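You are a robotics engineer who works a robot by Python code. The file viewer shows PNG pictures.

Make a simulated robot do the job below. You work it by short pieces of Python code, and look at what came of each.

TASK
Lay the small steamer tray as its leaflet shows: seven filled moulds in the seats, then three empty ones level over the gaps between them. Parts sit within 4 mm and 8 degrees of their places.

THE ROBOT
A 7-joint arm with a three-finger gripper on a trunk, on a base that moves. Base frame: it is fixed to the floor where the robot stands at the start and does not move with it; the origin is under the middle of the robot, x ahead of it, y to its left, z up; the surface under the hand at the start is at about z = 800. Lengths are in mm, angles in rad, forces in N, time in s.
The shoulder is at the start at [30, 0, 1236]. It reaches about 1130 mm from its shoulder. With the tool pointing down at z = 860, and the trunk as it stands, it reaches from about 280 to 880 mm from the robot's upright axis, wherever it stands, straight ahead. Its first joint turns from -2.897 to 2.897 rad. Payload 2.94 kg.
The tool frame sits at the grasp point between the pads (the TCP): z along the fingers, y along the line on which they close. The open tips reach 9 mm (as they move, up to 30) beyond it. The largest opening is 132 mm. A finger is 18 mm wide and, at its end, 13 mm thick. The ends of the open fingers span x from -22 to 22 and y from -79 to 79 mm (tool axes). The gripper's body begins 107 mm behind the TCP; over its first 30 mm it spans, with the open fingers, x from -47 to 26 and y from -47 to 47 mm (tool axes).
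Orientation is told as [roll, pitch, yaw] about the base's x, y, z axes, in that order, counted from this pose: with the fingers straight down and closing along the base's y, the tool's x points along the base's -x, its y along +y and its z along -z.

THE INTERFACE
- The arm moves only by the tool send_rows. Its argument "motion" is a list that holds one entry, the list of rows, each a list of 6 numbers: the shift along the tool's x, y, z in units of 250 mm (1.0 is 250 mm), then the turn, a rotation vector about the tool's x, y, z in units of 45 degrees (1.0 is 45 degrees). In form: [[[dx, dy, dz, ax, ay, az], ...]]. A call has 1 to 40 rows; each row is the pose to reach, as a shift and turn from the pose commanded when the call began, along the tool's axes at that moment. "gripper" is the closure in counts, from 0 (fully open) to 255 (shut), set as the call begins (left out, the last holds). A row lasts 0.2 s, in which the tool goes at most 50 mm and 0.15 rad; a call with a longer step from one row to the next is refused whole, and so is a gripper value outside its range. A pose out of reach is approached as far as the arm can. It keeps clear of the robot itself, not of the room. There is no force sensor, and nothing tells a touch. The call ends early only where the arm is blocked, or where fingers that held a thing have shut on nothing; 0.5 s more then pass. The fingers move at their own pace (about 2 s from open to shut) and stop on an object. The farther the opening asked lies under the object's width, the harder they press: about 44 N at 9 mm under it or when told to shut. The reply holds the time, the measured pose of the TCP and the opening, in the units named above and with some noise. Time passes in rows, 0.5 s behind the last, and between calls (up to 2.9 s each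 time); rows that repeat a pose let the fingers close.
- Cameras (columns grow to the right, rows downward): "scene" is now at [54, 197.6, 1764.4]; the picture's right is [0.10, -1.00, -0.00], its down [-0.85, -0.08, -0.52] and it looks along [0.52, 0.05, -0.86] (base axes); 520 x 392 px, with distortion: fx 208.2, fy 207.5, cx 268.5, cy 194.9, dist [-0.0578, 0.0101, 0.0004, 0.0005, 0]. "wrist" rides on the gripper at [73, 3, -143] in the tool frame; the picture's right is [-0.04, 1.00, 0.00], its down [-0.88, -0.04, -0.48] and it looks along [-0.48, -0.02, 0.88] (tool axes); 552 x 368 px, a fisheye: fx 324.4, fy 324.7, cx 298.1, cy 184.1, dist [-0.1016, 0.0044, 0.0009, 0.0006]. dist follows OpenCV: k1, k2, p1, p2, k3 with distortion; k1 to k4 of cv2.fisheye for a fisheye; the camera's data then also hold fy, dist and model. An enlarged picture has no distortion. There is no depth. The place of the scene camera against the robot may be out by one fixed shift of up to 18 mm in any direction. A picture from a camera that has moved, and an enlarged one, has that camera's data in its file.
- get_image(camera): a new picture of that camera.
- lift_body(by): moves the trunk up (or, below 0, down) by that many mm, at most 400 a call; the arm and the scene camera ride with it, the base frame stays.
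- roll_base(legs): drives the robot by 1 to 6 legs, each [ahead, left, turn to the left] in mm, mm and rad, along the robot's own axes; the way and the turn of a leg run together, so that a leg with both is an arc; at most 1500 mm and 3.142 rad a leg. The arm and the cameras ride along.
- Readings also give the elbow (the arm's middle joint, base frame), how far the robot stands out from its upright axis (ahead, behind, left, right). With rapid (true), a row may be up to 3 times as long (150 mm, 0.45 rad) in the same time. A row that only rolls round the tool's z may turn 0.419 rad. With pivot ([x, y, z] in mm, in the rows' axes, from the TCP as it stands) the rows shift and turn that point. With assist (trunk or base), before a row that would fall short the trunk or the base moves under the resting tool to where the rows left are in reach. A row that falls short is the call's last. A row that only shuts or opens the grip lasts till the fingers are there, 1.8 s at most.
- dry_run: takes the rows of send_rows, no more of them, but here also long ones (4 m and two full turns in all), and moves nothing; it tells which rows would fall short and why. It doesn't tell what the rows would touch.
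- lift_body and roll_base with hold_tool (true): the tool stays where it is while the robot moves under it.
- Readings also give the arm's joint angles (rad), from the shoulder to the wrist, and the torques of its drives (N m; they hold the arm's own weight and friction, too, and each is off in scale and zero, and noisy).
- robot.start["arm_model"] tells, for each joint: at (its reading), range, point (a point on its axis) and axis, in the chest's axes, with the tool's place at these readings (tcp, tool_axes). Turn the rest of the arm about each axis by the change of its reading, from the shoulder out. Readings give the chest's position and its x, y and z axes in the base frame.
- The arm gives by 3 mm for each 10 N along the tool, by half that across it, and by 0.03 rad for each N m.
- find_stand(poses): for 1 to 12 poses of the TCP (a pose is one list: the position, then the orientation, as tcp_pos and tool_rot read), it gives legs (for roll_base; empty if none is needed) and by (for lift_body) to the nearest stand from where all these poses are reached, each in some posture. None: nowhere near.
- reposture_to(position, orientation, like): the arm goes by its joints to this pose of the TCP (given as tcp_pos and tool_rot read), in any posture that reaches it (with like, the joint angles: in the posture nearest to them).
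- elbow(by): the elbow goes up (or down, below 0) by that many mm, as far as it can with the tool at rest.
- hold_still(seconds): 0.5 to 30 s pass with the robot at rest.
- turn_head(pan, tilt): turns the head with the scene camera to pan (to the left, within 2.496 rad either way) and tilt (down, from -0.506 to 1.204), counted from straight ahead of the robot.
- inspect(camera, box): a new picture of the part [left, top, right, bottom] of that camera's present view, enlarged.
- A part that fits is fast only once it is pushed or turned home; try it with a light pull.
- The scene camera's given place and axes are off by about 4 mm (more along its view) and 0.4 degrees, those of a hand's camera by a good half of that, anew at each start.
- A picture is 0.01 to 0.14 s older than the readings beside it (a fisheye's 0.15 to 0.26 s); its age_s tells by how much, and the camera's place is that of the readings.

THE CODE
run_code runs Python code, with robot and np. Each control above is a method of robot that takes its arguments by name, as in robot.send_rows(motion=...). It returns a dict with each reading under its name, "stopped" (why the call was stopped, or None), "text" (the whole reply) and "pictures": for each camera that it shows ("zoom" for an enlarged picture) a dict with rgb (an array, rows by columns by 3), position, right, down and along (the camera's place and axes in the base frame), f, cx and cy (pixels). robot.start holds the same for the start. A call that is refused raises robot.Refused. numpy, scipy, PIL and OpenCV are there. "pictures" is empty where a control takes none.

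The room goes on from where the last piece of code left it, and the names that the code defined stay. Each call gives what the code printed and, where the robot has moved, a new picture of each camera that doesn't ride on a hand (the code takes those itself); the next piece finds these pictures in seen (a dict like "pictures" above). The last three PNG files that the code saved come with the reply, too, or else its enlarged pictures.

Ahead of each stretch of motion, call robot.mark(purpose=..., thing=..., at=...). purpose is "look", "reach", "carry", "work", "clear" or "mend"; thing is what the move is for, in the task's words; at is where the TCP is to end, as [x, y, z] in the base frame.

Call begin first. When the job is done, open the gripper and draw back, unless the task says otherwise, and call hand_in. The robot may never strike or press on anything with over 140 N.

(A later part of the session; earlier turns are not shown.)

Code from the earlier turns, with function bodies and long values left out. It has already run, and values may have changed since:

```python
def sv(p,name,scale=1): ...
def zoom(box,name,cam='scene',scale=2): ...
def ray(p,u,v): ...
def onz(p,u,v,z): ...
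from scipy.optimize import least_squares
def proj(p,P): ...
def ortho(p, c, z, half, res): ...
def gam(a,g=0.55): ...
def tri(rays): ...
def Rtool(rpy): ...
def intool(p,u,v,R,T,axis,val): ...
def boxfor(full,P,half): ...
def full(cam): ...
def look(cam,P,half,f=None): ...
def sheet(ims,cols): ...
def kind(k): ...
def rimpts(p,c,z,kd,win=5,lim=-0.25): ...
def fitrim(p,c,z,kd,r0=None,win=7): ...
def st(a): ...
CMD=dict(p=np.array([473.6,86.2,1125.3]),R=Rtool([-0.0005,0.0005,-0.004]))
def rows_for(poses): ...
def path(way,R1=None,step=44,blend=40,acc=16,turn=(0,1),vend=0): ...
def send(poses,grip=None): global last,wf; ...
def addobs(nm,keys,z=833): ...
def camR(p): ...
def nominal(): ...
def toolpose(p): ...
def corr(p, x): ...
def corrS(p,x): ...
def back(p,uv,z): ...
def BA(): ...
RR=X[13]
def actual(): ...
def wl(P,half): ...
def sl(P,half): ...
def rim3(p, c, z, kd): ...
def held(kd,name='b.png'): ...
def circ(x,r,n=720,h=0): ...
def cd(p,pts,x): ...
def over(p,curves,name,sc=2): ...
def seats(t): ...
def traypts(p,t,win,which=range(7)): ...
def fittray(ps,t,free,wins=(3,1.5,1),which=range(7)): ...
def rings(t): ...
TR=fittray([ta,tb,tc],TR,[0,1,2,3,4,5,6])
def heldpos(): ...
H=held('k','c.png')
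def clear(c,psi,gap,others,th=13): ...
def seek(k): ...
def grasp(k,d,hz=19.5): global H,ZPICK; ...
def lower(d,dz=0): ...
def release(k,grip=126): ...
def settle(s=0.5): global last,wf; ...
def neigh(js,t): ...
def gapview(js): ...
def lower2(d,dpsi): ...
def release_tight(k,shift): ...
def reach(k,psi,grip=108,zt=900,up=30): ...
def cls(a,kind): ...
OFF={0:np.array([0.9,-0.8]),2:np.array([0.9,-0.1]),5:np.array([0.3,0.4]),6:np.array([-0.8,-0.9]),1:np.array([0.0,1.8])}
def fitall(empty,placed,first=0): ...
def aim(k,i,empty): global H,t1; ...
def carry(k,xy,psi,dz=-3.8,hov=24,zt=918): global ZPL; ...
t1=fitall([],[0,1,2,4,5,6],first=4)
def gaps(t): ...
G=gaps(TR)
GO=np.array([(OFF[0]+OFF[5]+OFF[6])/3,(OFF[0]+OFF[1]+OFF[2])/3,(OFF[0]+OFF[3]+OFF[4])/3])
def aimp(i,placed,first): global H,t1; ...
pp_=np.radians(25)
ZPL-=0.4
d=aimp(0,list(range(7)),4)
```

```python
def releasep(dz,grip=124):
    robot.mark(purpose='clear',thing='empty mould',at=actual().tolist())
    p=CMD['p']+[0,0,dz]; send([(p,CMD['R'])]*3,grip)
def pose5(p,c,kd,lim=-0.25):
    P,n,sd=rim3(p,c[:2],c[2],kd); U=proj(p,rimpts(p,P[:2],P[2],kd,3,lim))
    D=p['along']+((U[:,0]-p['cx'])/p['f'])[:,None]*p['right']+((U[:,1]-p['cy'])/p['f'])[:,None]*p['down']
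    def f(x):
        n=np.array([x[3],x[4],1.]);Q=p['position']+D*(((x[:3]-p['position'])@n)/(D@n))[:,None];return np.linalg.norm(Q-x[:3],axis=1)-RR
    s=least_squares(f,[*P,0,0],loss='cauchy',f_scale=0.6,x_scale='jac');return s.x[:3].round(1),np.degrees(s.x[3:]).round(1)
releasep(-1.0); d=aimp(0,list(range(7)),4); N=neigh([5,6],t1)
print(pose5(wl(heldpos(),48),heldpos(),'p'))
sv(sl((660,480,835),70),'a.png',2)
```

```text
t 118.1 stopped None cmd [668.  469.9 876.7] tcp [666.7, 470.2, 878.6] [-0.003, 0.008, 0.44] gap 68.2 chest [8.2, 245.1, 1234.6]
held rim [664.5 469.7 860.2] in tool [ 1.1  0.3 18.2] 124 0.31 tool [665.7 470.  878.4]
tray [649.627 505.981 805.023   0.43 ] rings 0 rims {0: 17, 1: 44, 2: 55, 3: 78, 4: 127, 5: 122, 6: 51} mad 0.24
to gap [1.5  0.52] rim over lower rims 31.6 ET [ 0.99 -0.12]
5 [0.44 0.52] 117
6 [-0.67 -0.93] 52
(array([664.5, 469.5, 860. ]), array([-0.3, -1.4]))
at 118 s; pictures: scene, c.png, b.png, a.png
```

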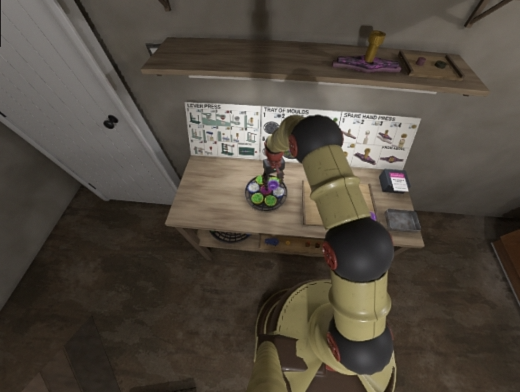

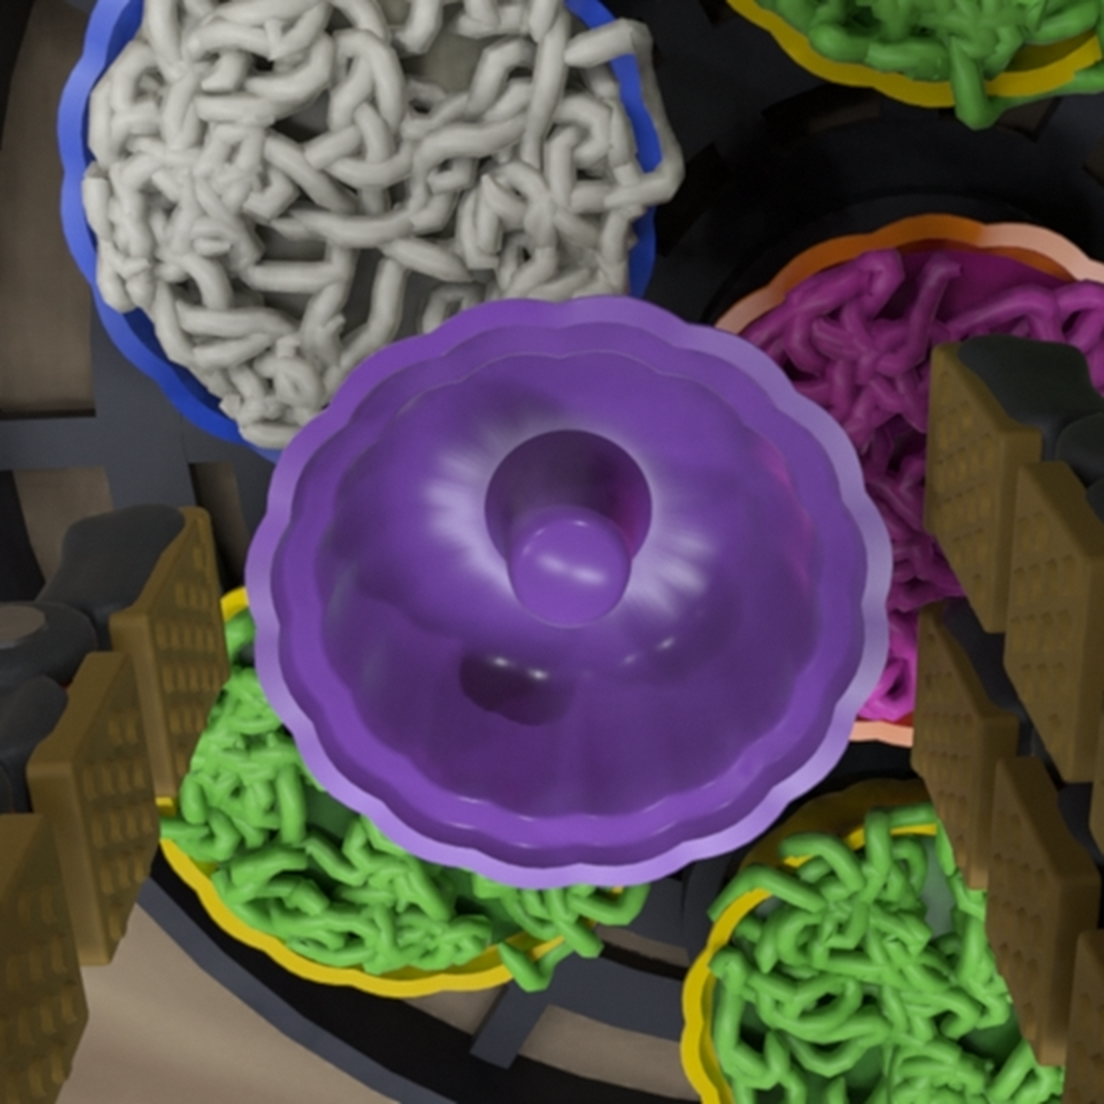

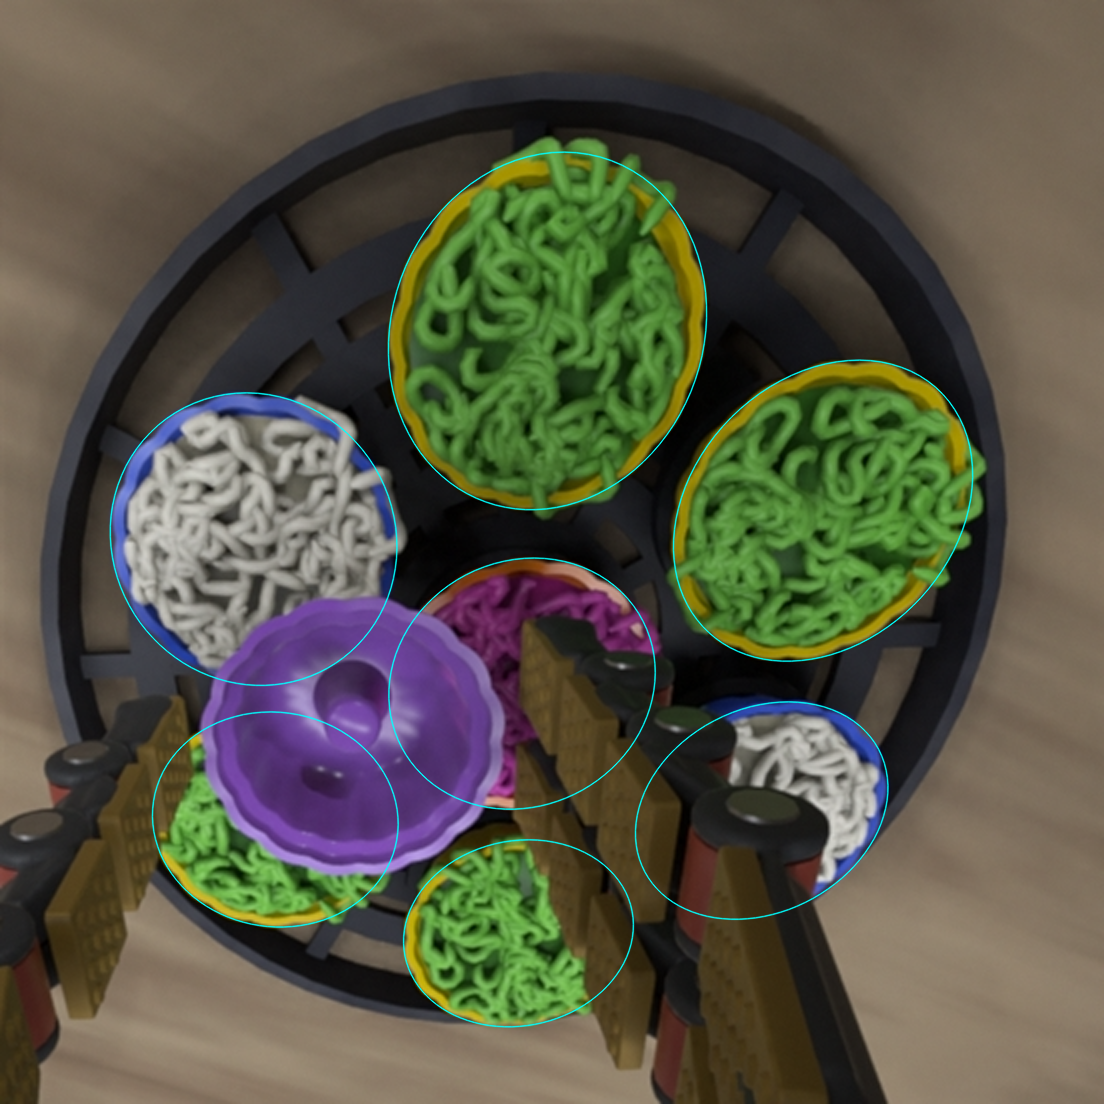

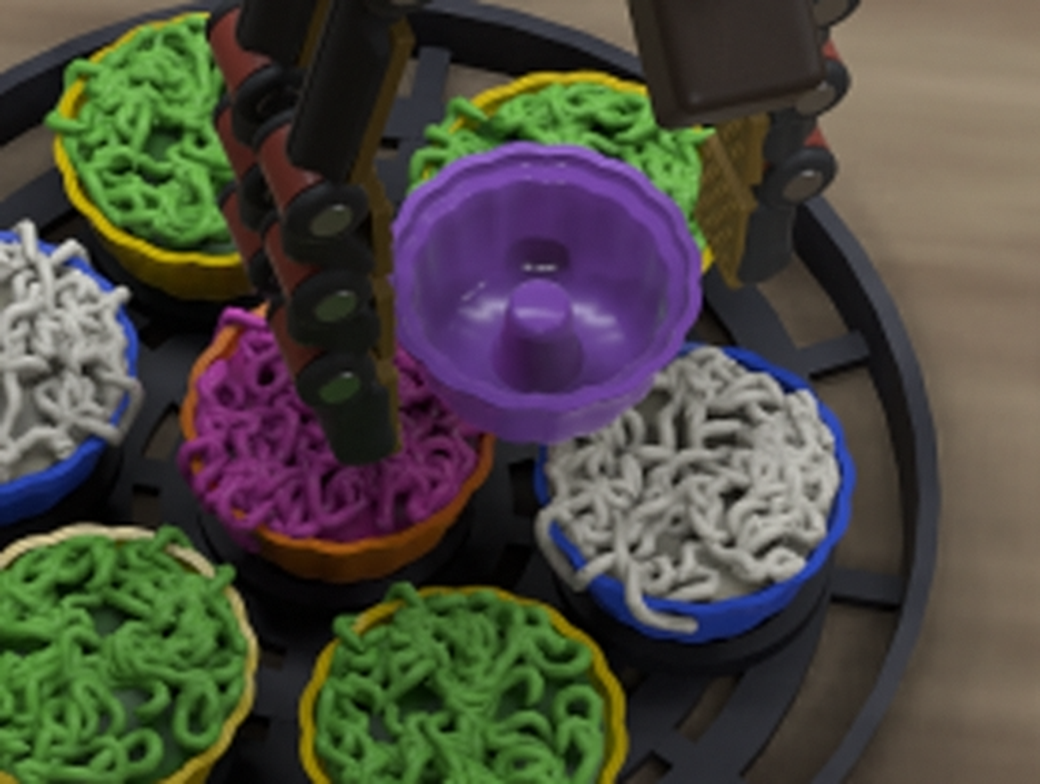

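```python
pp_=np.radians(45); ET=np.array([0.4,0.4])
d=reach('p2',pp_,up=48); grasp('p2',0.5*d)
tf=sl((650,508,815),130); f=fitrim(tf,G[0],857.4,'p',RR,win=4); print('first empty',f['c']-G[0]+[0.27,0.28],f['n'])
assert np.linalg.norm(f['c']-G[0])<3.5
carry('p2',G[1]+GO[1]*0.7,pp_,dz=25.2,hov=15,zt=938); d=aimp(1,list(range(7)),4)
```

```text
t 122.0 stopped None cmd [612.3 170.2 873.8] tcp [610.3, 169.0, 876.8] [0.002, 0.001, 0.786] gap 75.9 chest [8.0, 243.3, 1234.3]
mould [611.  169.4 833.4] n 128 0.28 vs map [0.7 0.9] vs tool [0.6 0.3] age 0.258
t 123.5 stopped None cmd [612.6 170.4 851.8] tcp [612.6, 170.7, 853.7] [0.002, 0.0, 0.786] gap 75.9 chest [8.0, 243.3, 1234.3]
held rim [610.7 167.6 832.4] in tool [ 2.  -0.8 20.7] 124 0.27 tool [611.6 169.5 853. ]
t 124.4 stopped None cmd [612.6 170.4 851.8] tcp [609.7, 169.3, 854.3] [0.002, 0.001, 0.786] gap 56.7 chest [8.1, 243.3, 1234.3]
held rim [610.1 168.3 834.3] in tool [ 1.  -0.9 19.6] 124 0.27 tool [610.2 169.7 854. ]
first empty [-0.2965 -0.7612] 94
t 128.9 stopped None cmd [674.4 540.2 892. ] tcp [671.7, 539.4, 892.9] [0.002, 0.001, 0.786] gap 56.7 chest [7.1, 246.4, 1234.9]
held rim [672.3 539.9 872. ] in tool [ 0.4  0.2 20.4] 124 0.33 tool [672.7 540.  892.5]
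tray [649.107 505.165 804.473   0.434] rings 0 rims {0: 40, 1: 32, 2: 21, 3: 106, 4: 89, 5: 69, 6: 61} mad 0.24
to gap [-0.52 -2.58] rim over lower rims 44.0 ET [ 0.08 -0.73]
at 129 s; pictures: scene, a.png, c.png, b.png
```

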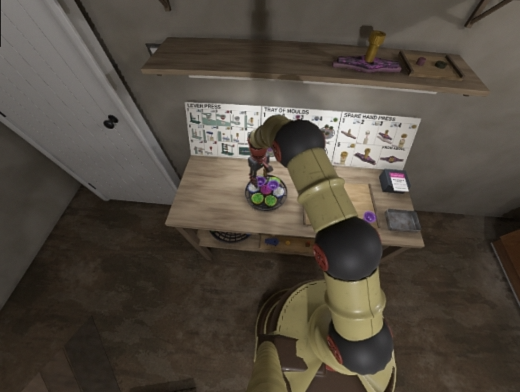

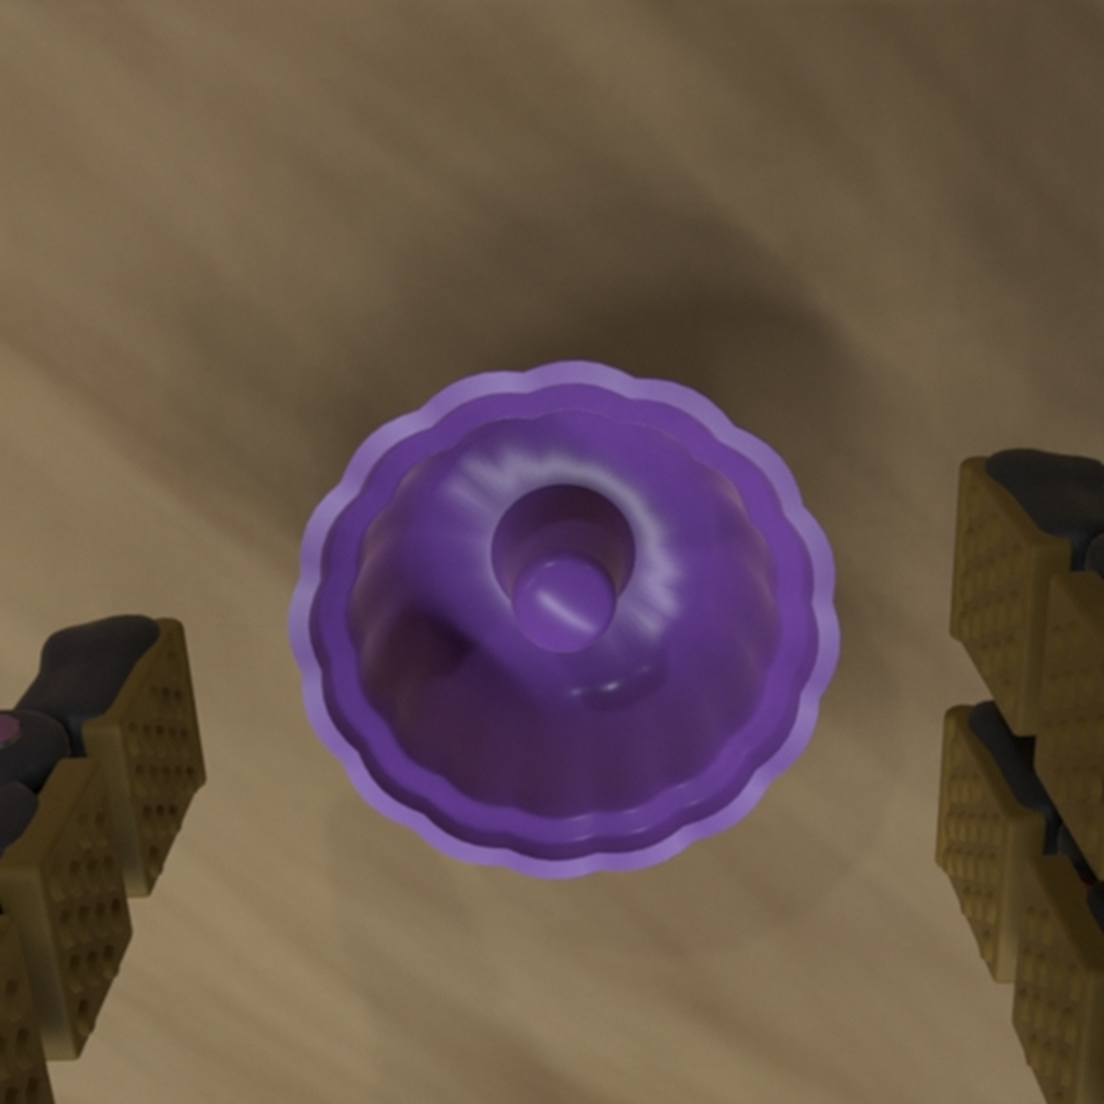

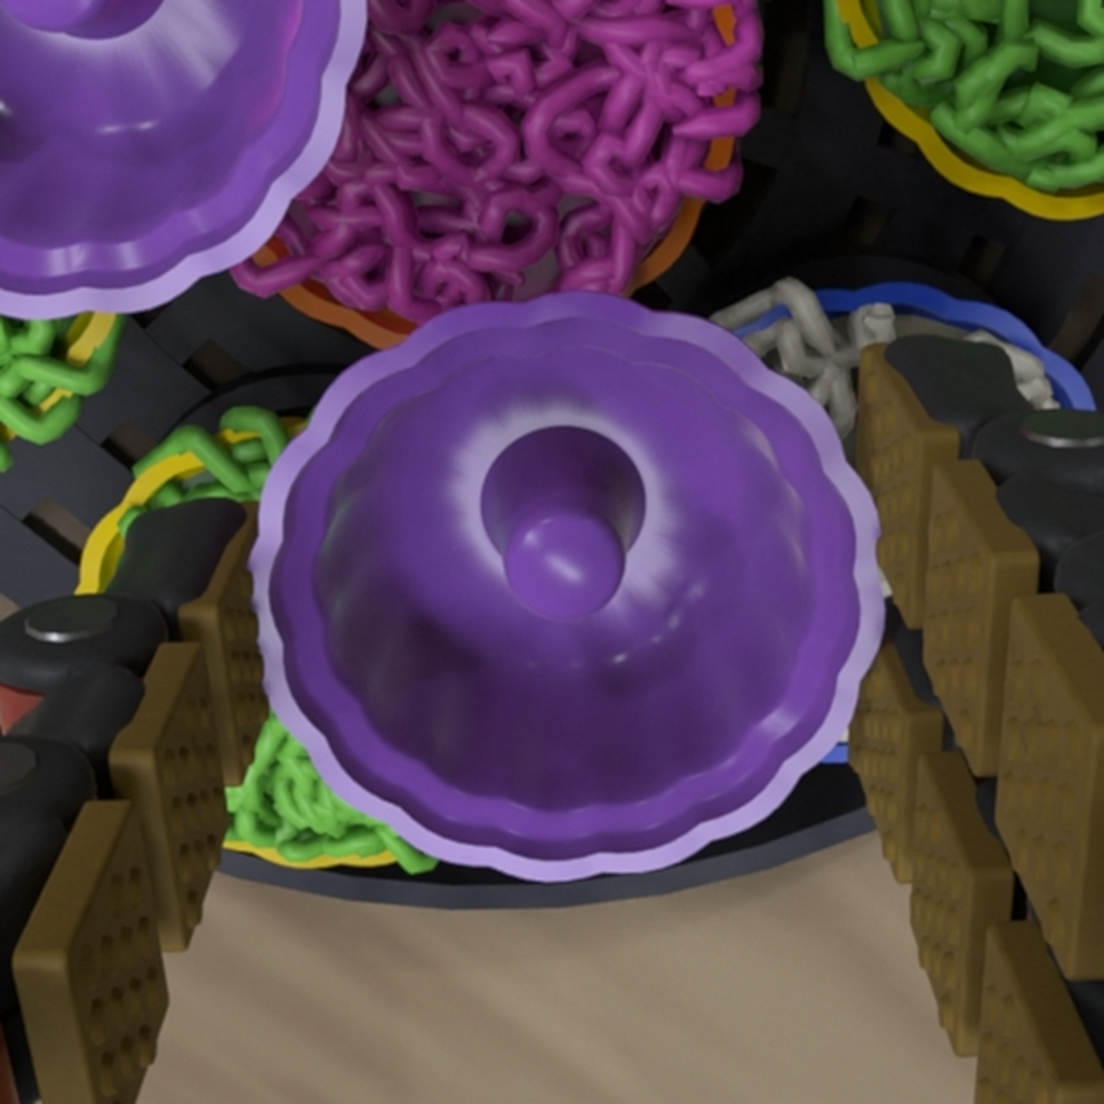

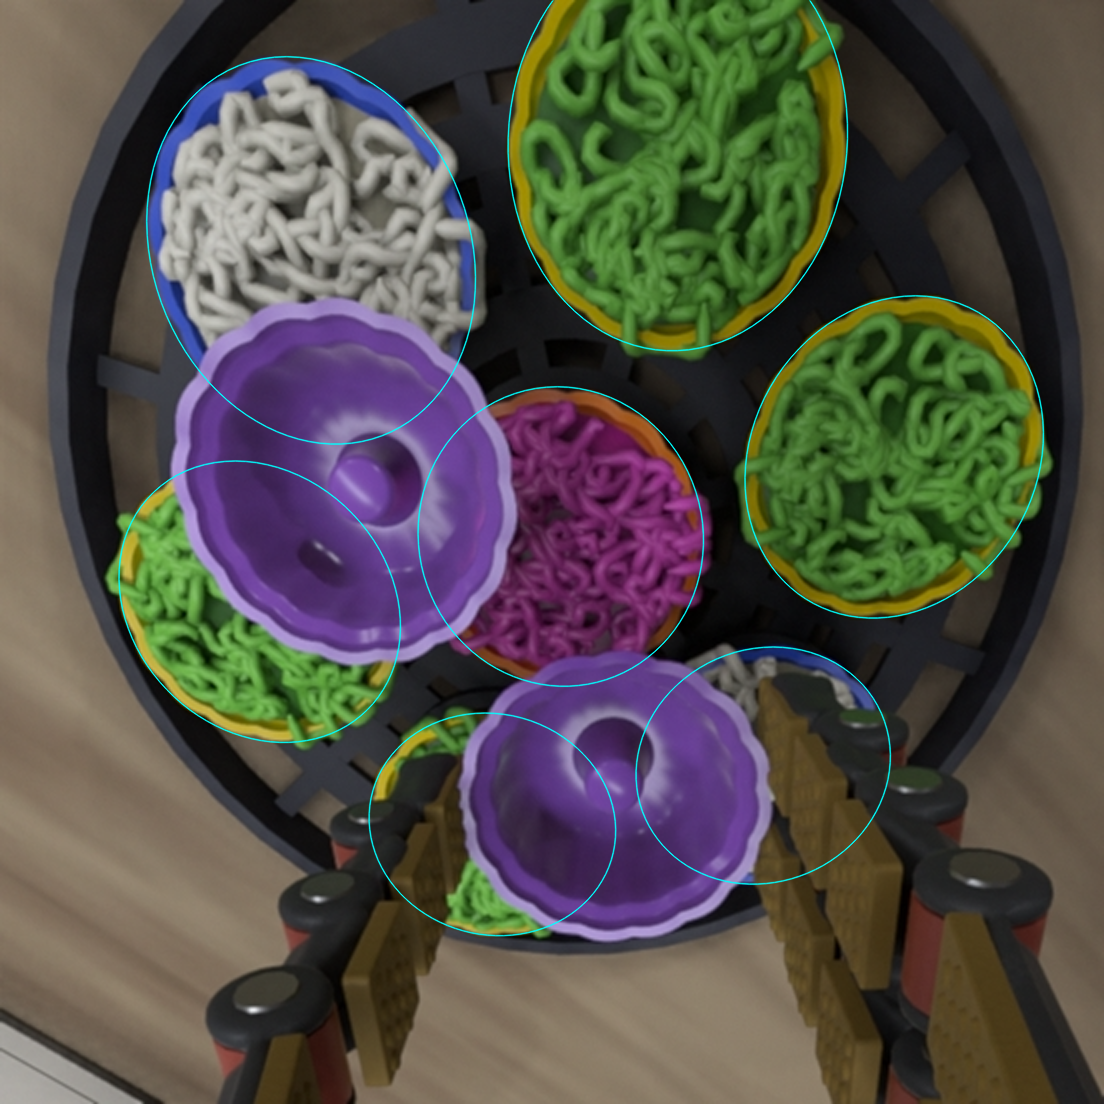

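```python
ZPL=877.7
lower2(np.array([0.1,-1.7]),0.0); d=aimp(1,list(range(7)),4)
hh=heldpos()[2]-t1[2]-23.6
assert np.linalg.norm(d+GO[1])<2.0 and hh<33.5
releasep(-float(np.clip(hh-31.2,0,1.2))); d=aimp(1,list(range(7)),4)
print(pose5(wl(heldpos(),48),heldpos(),'p'))
sv(sl((660,510,835),90),'a.png',2)
```

```text
t 130.4 stopped None cmd [674.5 538.5 877.7] tcp [672.7, 536.7, 879.0] [0.002, 0.001, 0.786] gap 56.7 chest [7.1, 246.4, 1234.9]
held rim [671.9 536.4 858.1] in tool [ 0.5  0.2 20.4] 123 0.33 tool [672.5 536.6 878.5]
tray [648.933 504.563 803.278   0.433] rings 0 rims {0: 38, 1: 21, 2: 22, 3: 100, 4: 91, 5: 70, 6: 61} mad 0.24
to gap [-0.3   0.28] rim over lower rims 31.3 ET [0.3  0.32]
t 131.6 stopped None cmd [674.5 538.5 877.6] tcp [673.0, 536.7, 877.5] [0.002, 0.003, 0.786] gap 68.2 chest [7.2, 246.4, 1234.9]
held rim [672.2 535.8 860.1] in tool [ 0.6  0.4 19.2] 124 0.32 tool [673.  536.  879.2]
tray [649.508 504.264 805.9     0.433] rings 0 rims {0: 36, 1: 25, 2: 18, 3: 98, 4: 92, 5: 74, 6: 60} mad 0.24
to gap [-0.07  0.59] rim over lower rims 30.6 ET [0.36 0.66]
(array([672.1, 535.5, 859.7]), array([-0.6, -2.2]))
at 132 s; pictures: scene, c.png, b.png, a.png
```

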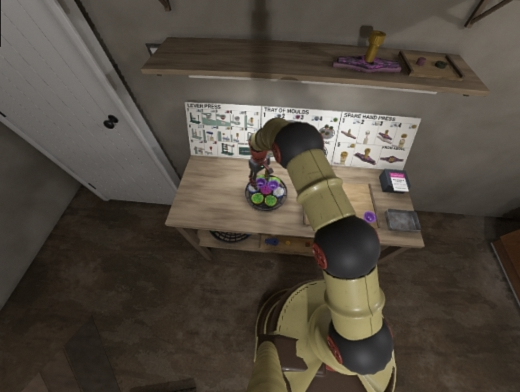

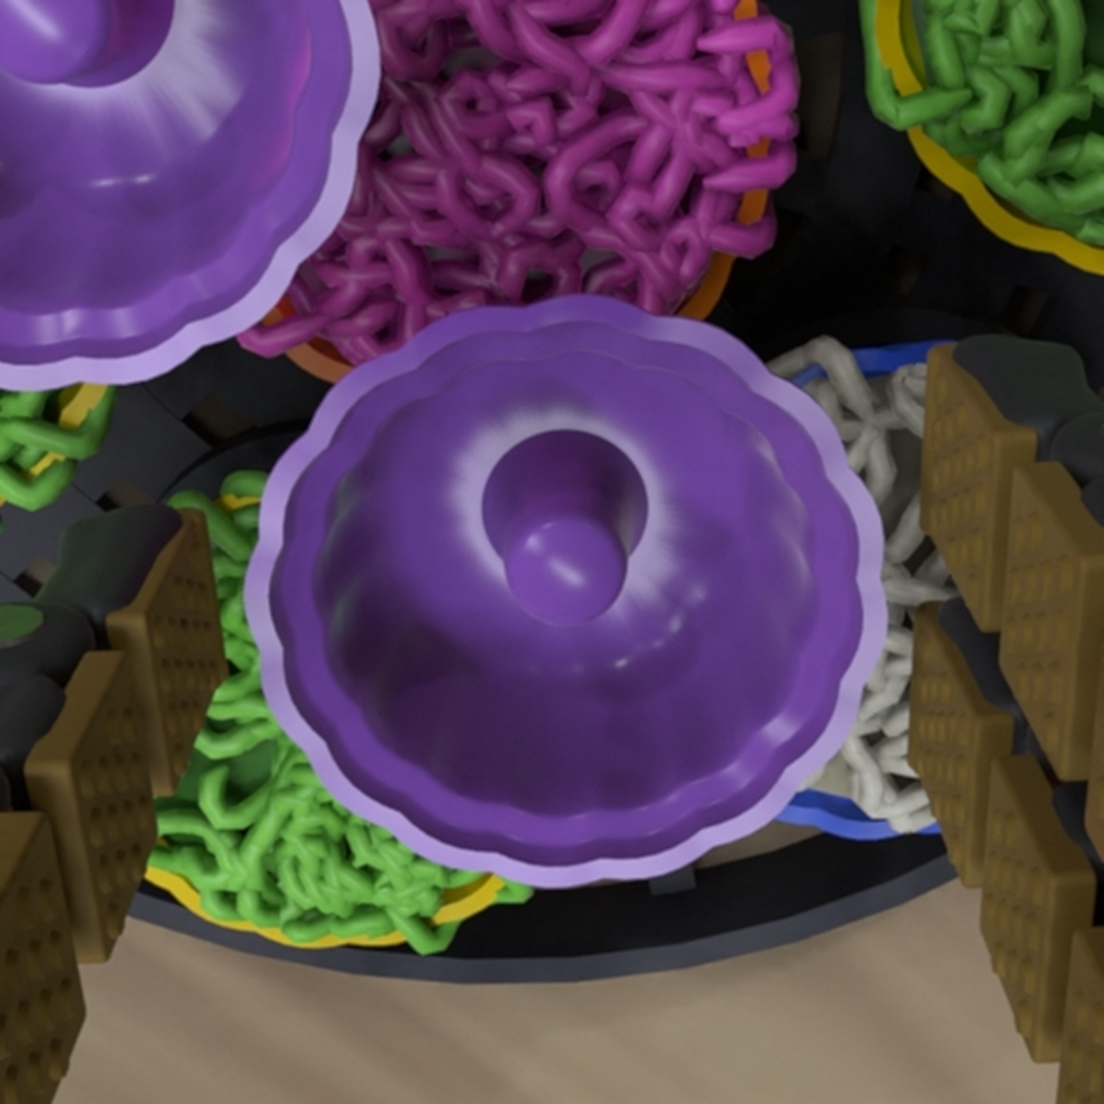

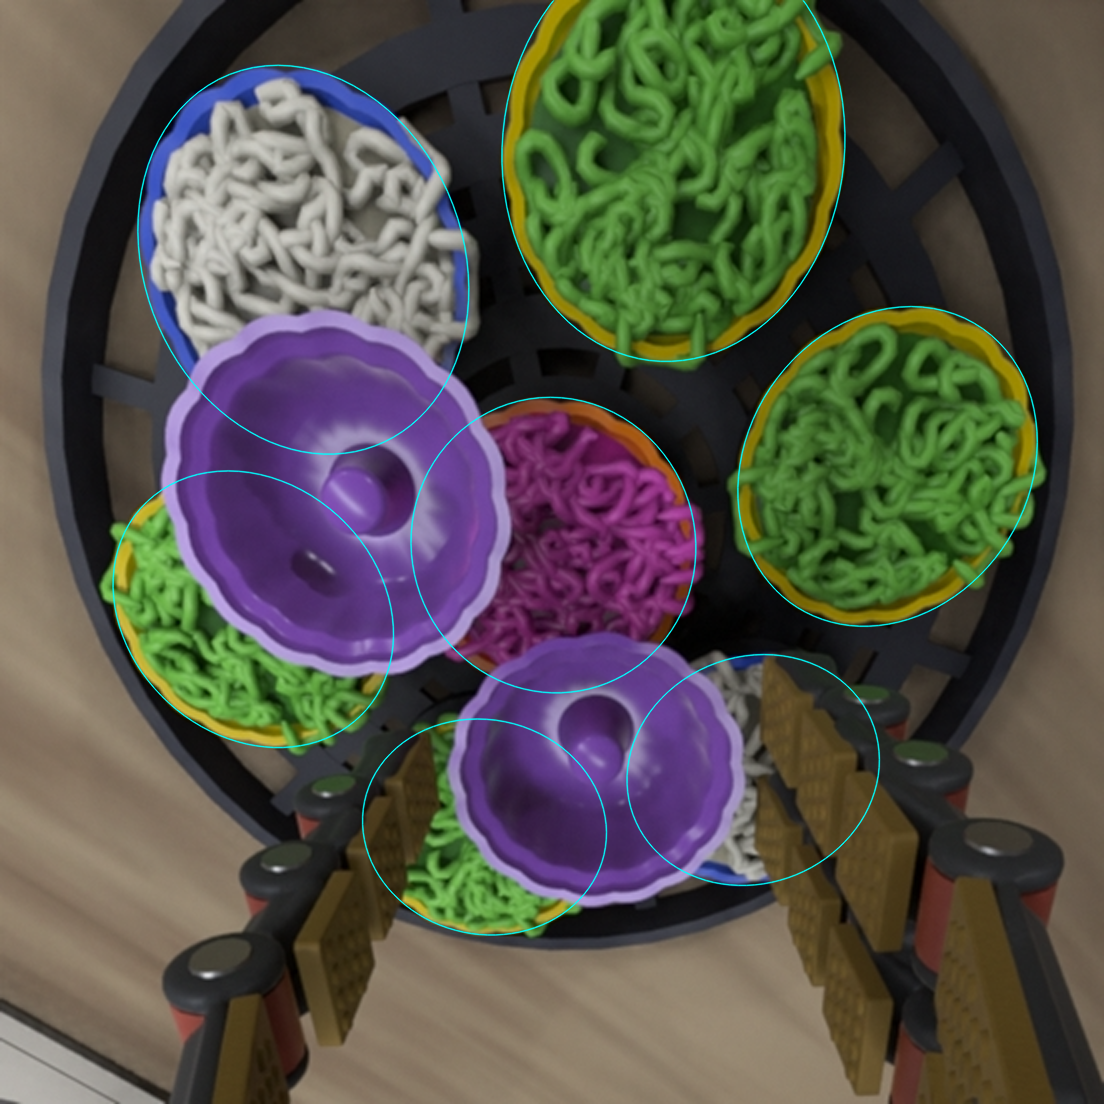

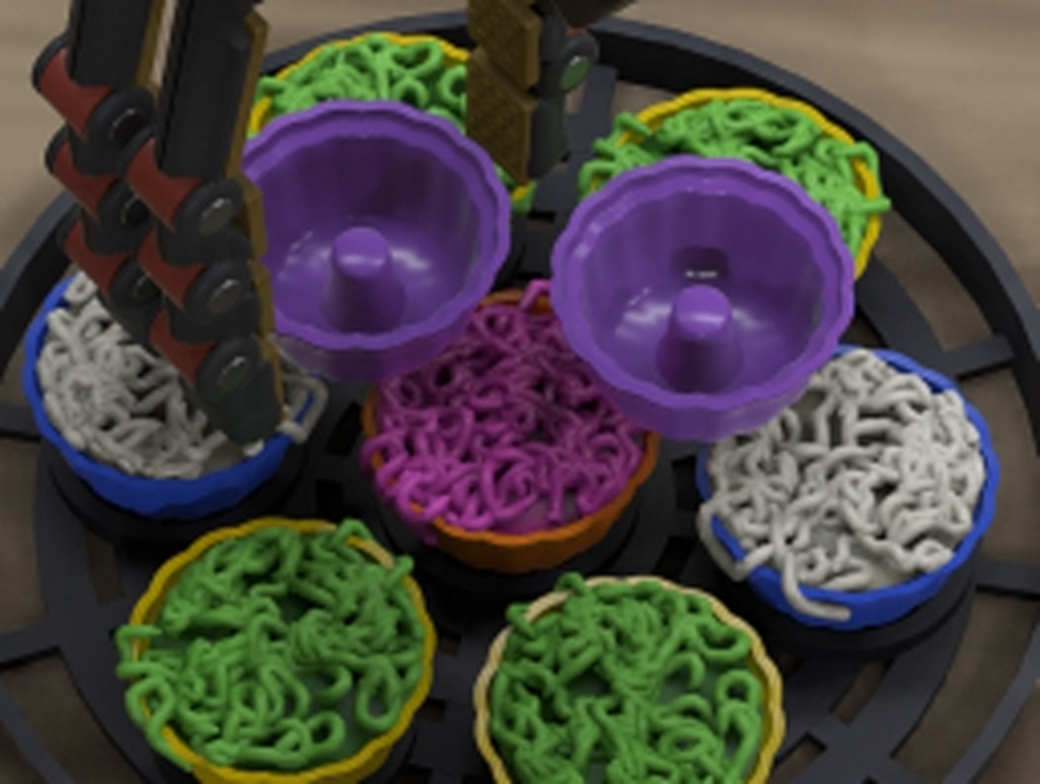

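```python
pp_=np.radians(5)
d=reach('p3',pp_,up=48); grasp('p3',np.array([0.5*d[0],0.0]))
tf=sl((650,508,815),130)
for i in (0,1):
    f=fitrim(tf,G[i],857.4,'p',RR,win=4); print('empty',i,f['c']-G[i]+[0.27,0.28],f['n']); assert np.linalg.norm(f['c']-G[i])<3.5
H[1]=0.2
carry('p3',G[2]+GO[2]*0.7,pp_,dz=25.6,hov=15,zt=935); d=aimp(2,list(range(7)),4)
```

```text
t 136.7 stopped None cmd [538.6 -18.3 873.8] tcp [535.9, -17.8, 876.3] [0.001, -0.001, 0.09] gap 76.3 chest [7.1, 241.1, 1235.2]
mould [535.9 -18.1 833.8] n 128 0.28 vs map [-0.7  1.9] vs tool [1.1 0.5] age 0.253
t 138.1 stopped None cmd [539.2 -18.3 851.8] tcp [537.5, -21.1, 853.1] [0.003, -0.001, 0.09] gap 76.3 chest [7.2, 241.0, 1235.2]
held rim [537.4 -20.9 832.6] in tool [ 0.3 -0.1 19.8] 124 0.28 tool [537.7 -20.9 852.4]
t 139.8 stopped None cmd [539.2 -18.3 851.8] tcp [536.8, -19.9, 853.2] [0.005, 0.002, 0.091] gap 56.0 chest [6.9, 241.1, 1235.2]
held rim [537.7 -19.4 832.1] in tool [-0.8  0.1 21.2] 123 0.34 tool [536.9 -19.6 853.3]
Traceback (most recent call last):
  File "code49", line 2, in <module>
    d=reach('p3',pp_,up=48); grasp('p3',np.array([0.5*d[0],0.0]))
                             ~~~~~^^^^^^^^^^^^^^^^^^^^^^^^^^^^^^^
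  File "code27", line 13, in grasp
    assert 56<last['finger_gap']<61
           ^^^^^^^^^^^^^^^^^^^^^^^^
AssertionError
at 140 s; pictures: scene, a.png, b.png
```

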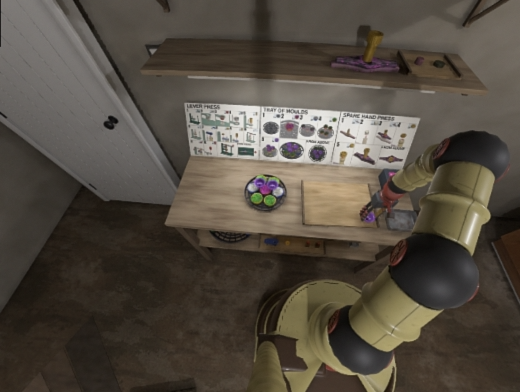

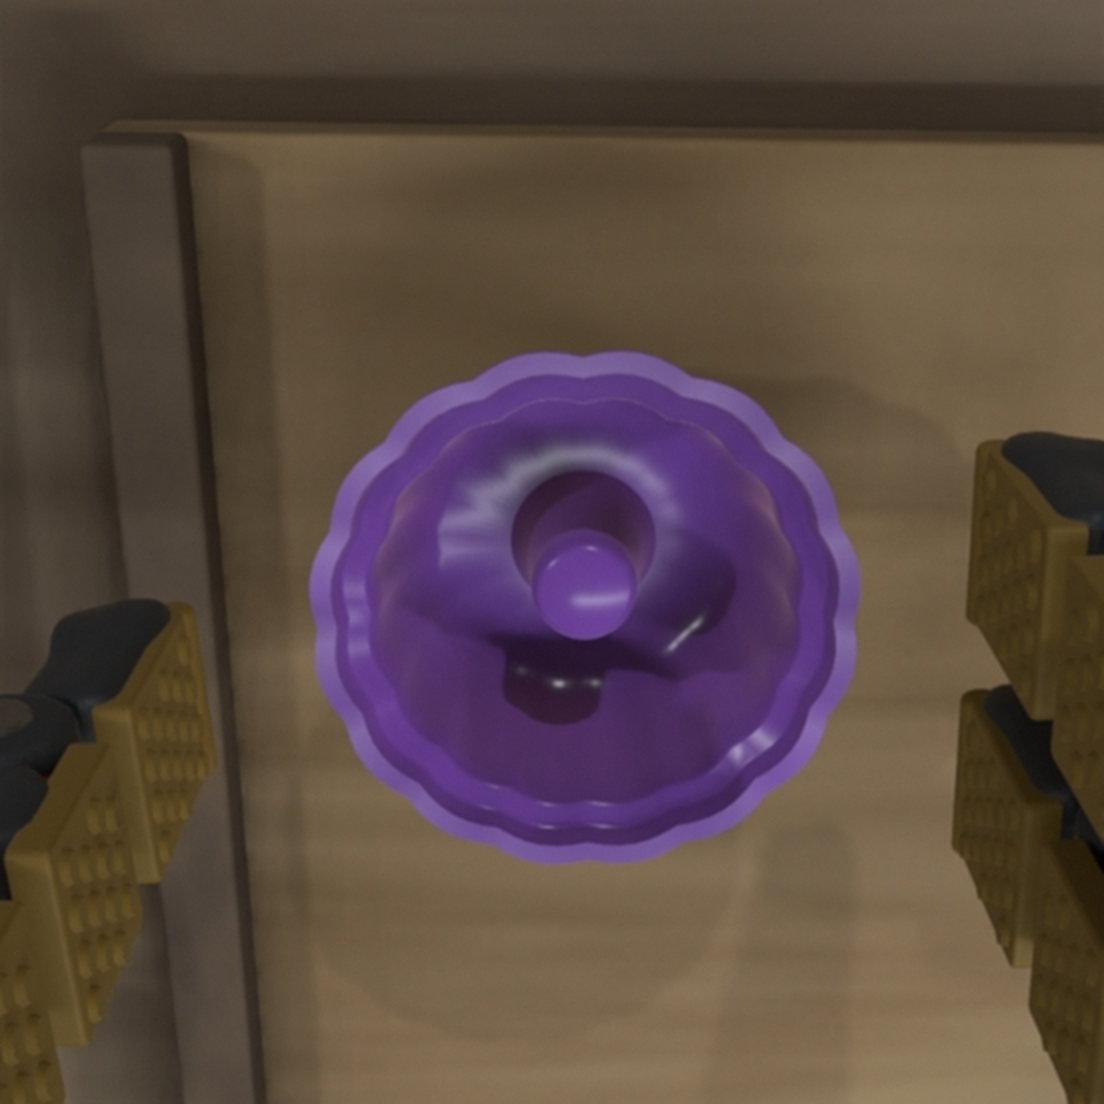

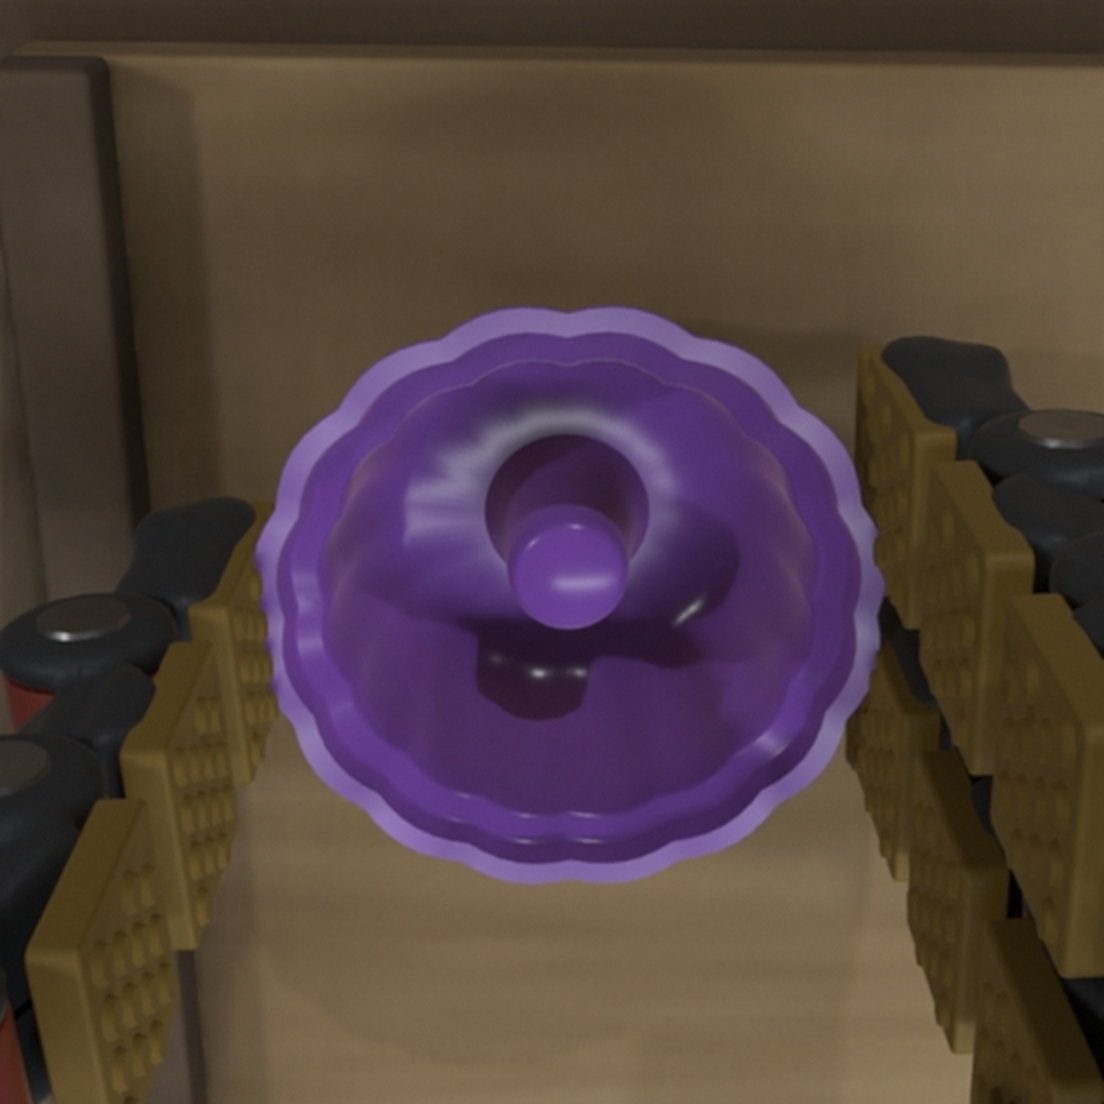

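```python
tf=sl((650,508,815),130)
for i in (0,1):
    f=fitrim(tf,G[i],857.4,'p',RR,win=4); print('empty',i,f['c']-G[i]+[0.27,0.28],f['n']); assert np.linalg.norm(f['c']-G[i])<3.5
H[0]+=0.3
carry('p3',G[2]+GO[2]*0.7,pp_,dz=25.6,hov=15,zt=935); d=aimp(2,list(range(7)),4)
print(pose5(wl(heldpos(),48),heldpos(),'p'))
```

```text
empty 0 [-0.3754 -0.3269] 96
empty 1 [ 0.9036 -0.4136] 104
t 145.4 stopped None cmd [611.3 509.3 892.4] tcp [609.2, 507.4, 893.0] [0.003, 0.002, 0.091] gap 55.9 chest [6.9, 244.9, 1235.6]
held rim [612.2 507.3 873.2] in tool [-0.9  0.2 20.9] 90 0.34 tool [611.4 507.  894.1]
tray [651.071 503.215 805.447   0.432] rings 0 rims {1: 52, 3: 14, 4: 67, 5: 59, 6: 50} mad 0.23
to gap [-0.34 -0.53] rim over lower rims 44.2 ET [ 0.29 -0.43]
(array([611.9, 507.3, 872.4]), array([-3.1, -1.2]))
at 145 s; pictures: scene, c.png, b.png
```

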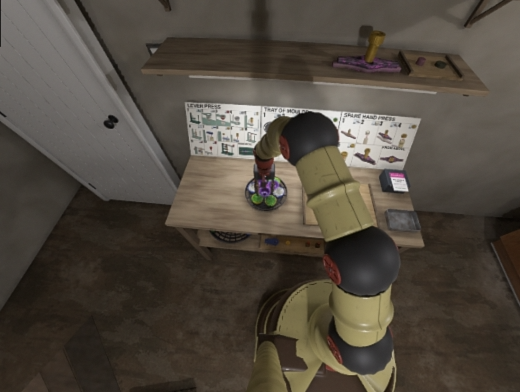

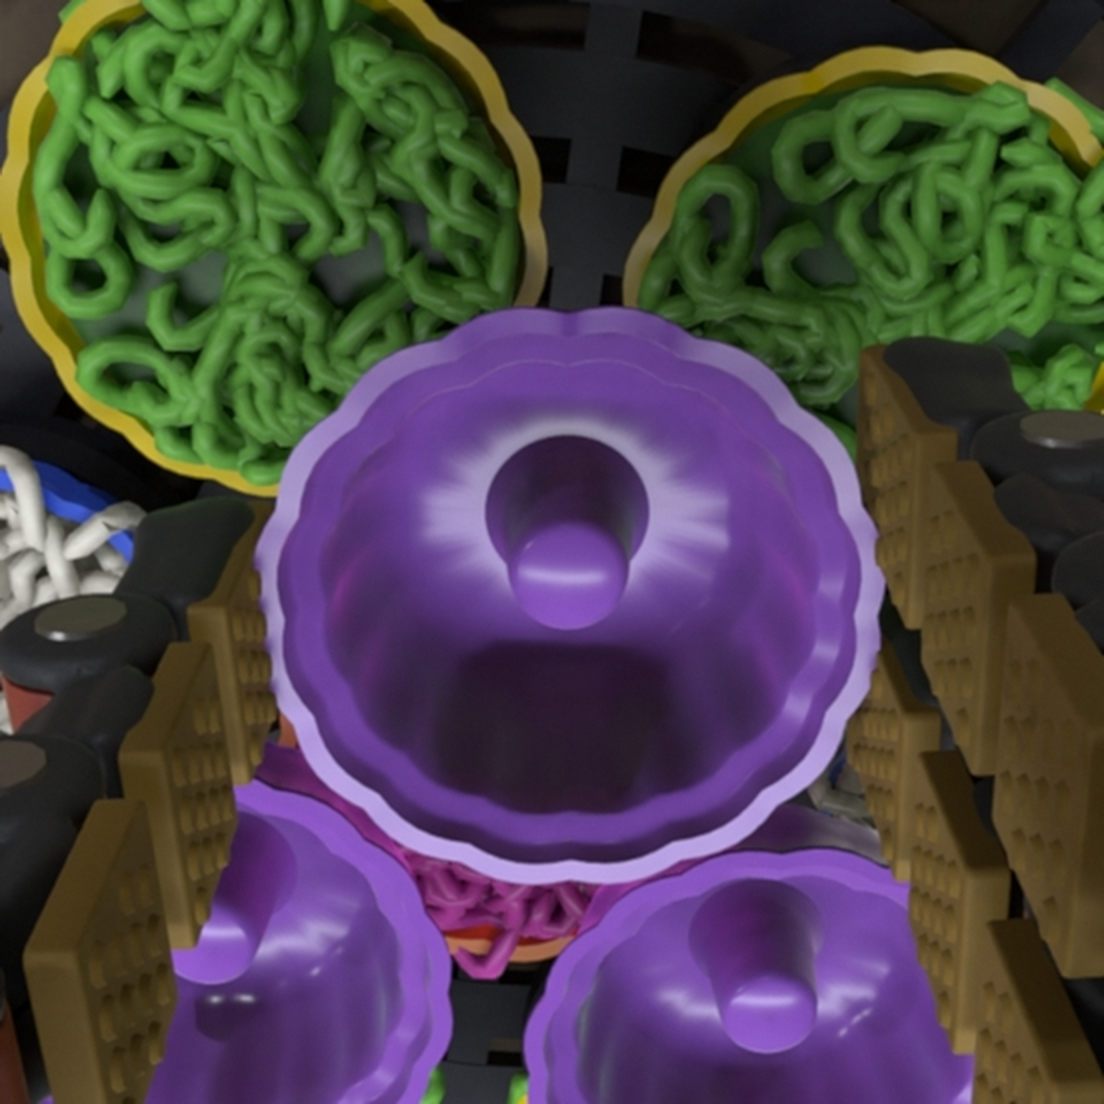

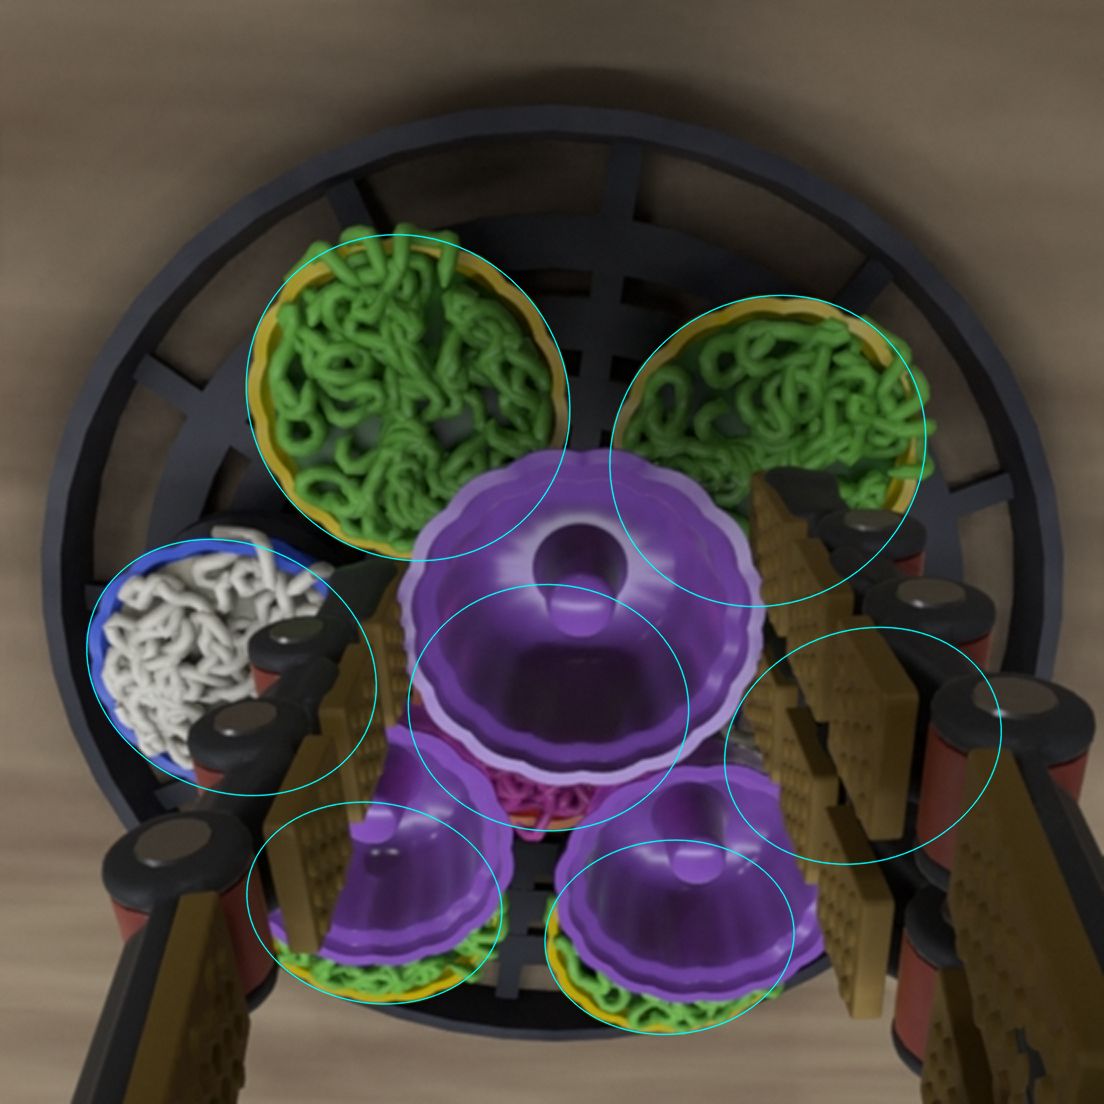

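```python
ZPL=877.7
lower2(np.array([-0.1,-0.3]),0.0); d=aimp(2,list(range(7)),4)
hh=heldpos()[2]-t1[2]-23.6
assert np.linalg.norm(d+GO[2])<2.0 and hh<33.5
releasep(-float(np.clip(hh-31.0,0,1.2))); d=aimp(2,list(range(7)),4)
print(pose5(wl(heldpos(),48),heldpos(),'p'))
sv(sl((650,510,835),100),'a.png',2)
```

```text
t 146.8 stopped None cmd [611.2 509.  877.7] tcp [609.6, 509.0, 879.9] [0.003, 0.002, 0.091] gap 55.9 chest [7.1, 245.1, 1235.6]
held rim [610.7 507.8 858.9] in tool [-1.   0.1 20.8] 123 0.34 tool [609.8 507.6 879.7]
tray [649.709 504.813 805.588   0.432] rings 0 rims {1: 51, 3: 10, 4: 53, 5: 58, 6: 48} mad 0.24
to gap [-0.18  0.56] rim over lower rims 29.7 ET [0.4  0.29]
t 148.0 stopped None cmd [611.2 509.  877.7] tcp [609.5, 509.0, 879.2] [0.003, 0.004, 0.091] gap 67.4 chest [7.1, 245.1, 1235.6]
held rim [609.2 507.9 859.3] in tool [-0.5  0.2 19.1] 123 0.29 tool [608.8 507.6 878.4]
tray [648.696 504.311 804.953   0.434] rings 0 rims {1: 49, 3: 11, 4: 56, 5: 54, 6: 48} mad 0.24
to gap [ 0.33 -0.07] rim over lower rims 30.8 ET [ 0.43 -0.29]
(array([609.2, 508. , 859.7]), array([0.6, 0.2]))
at 148 s; pictures: scene, c.png, b.png, a.png
```

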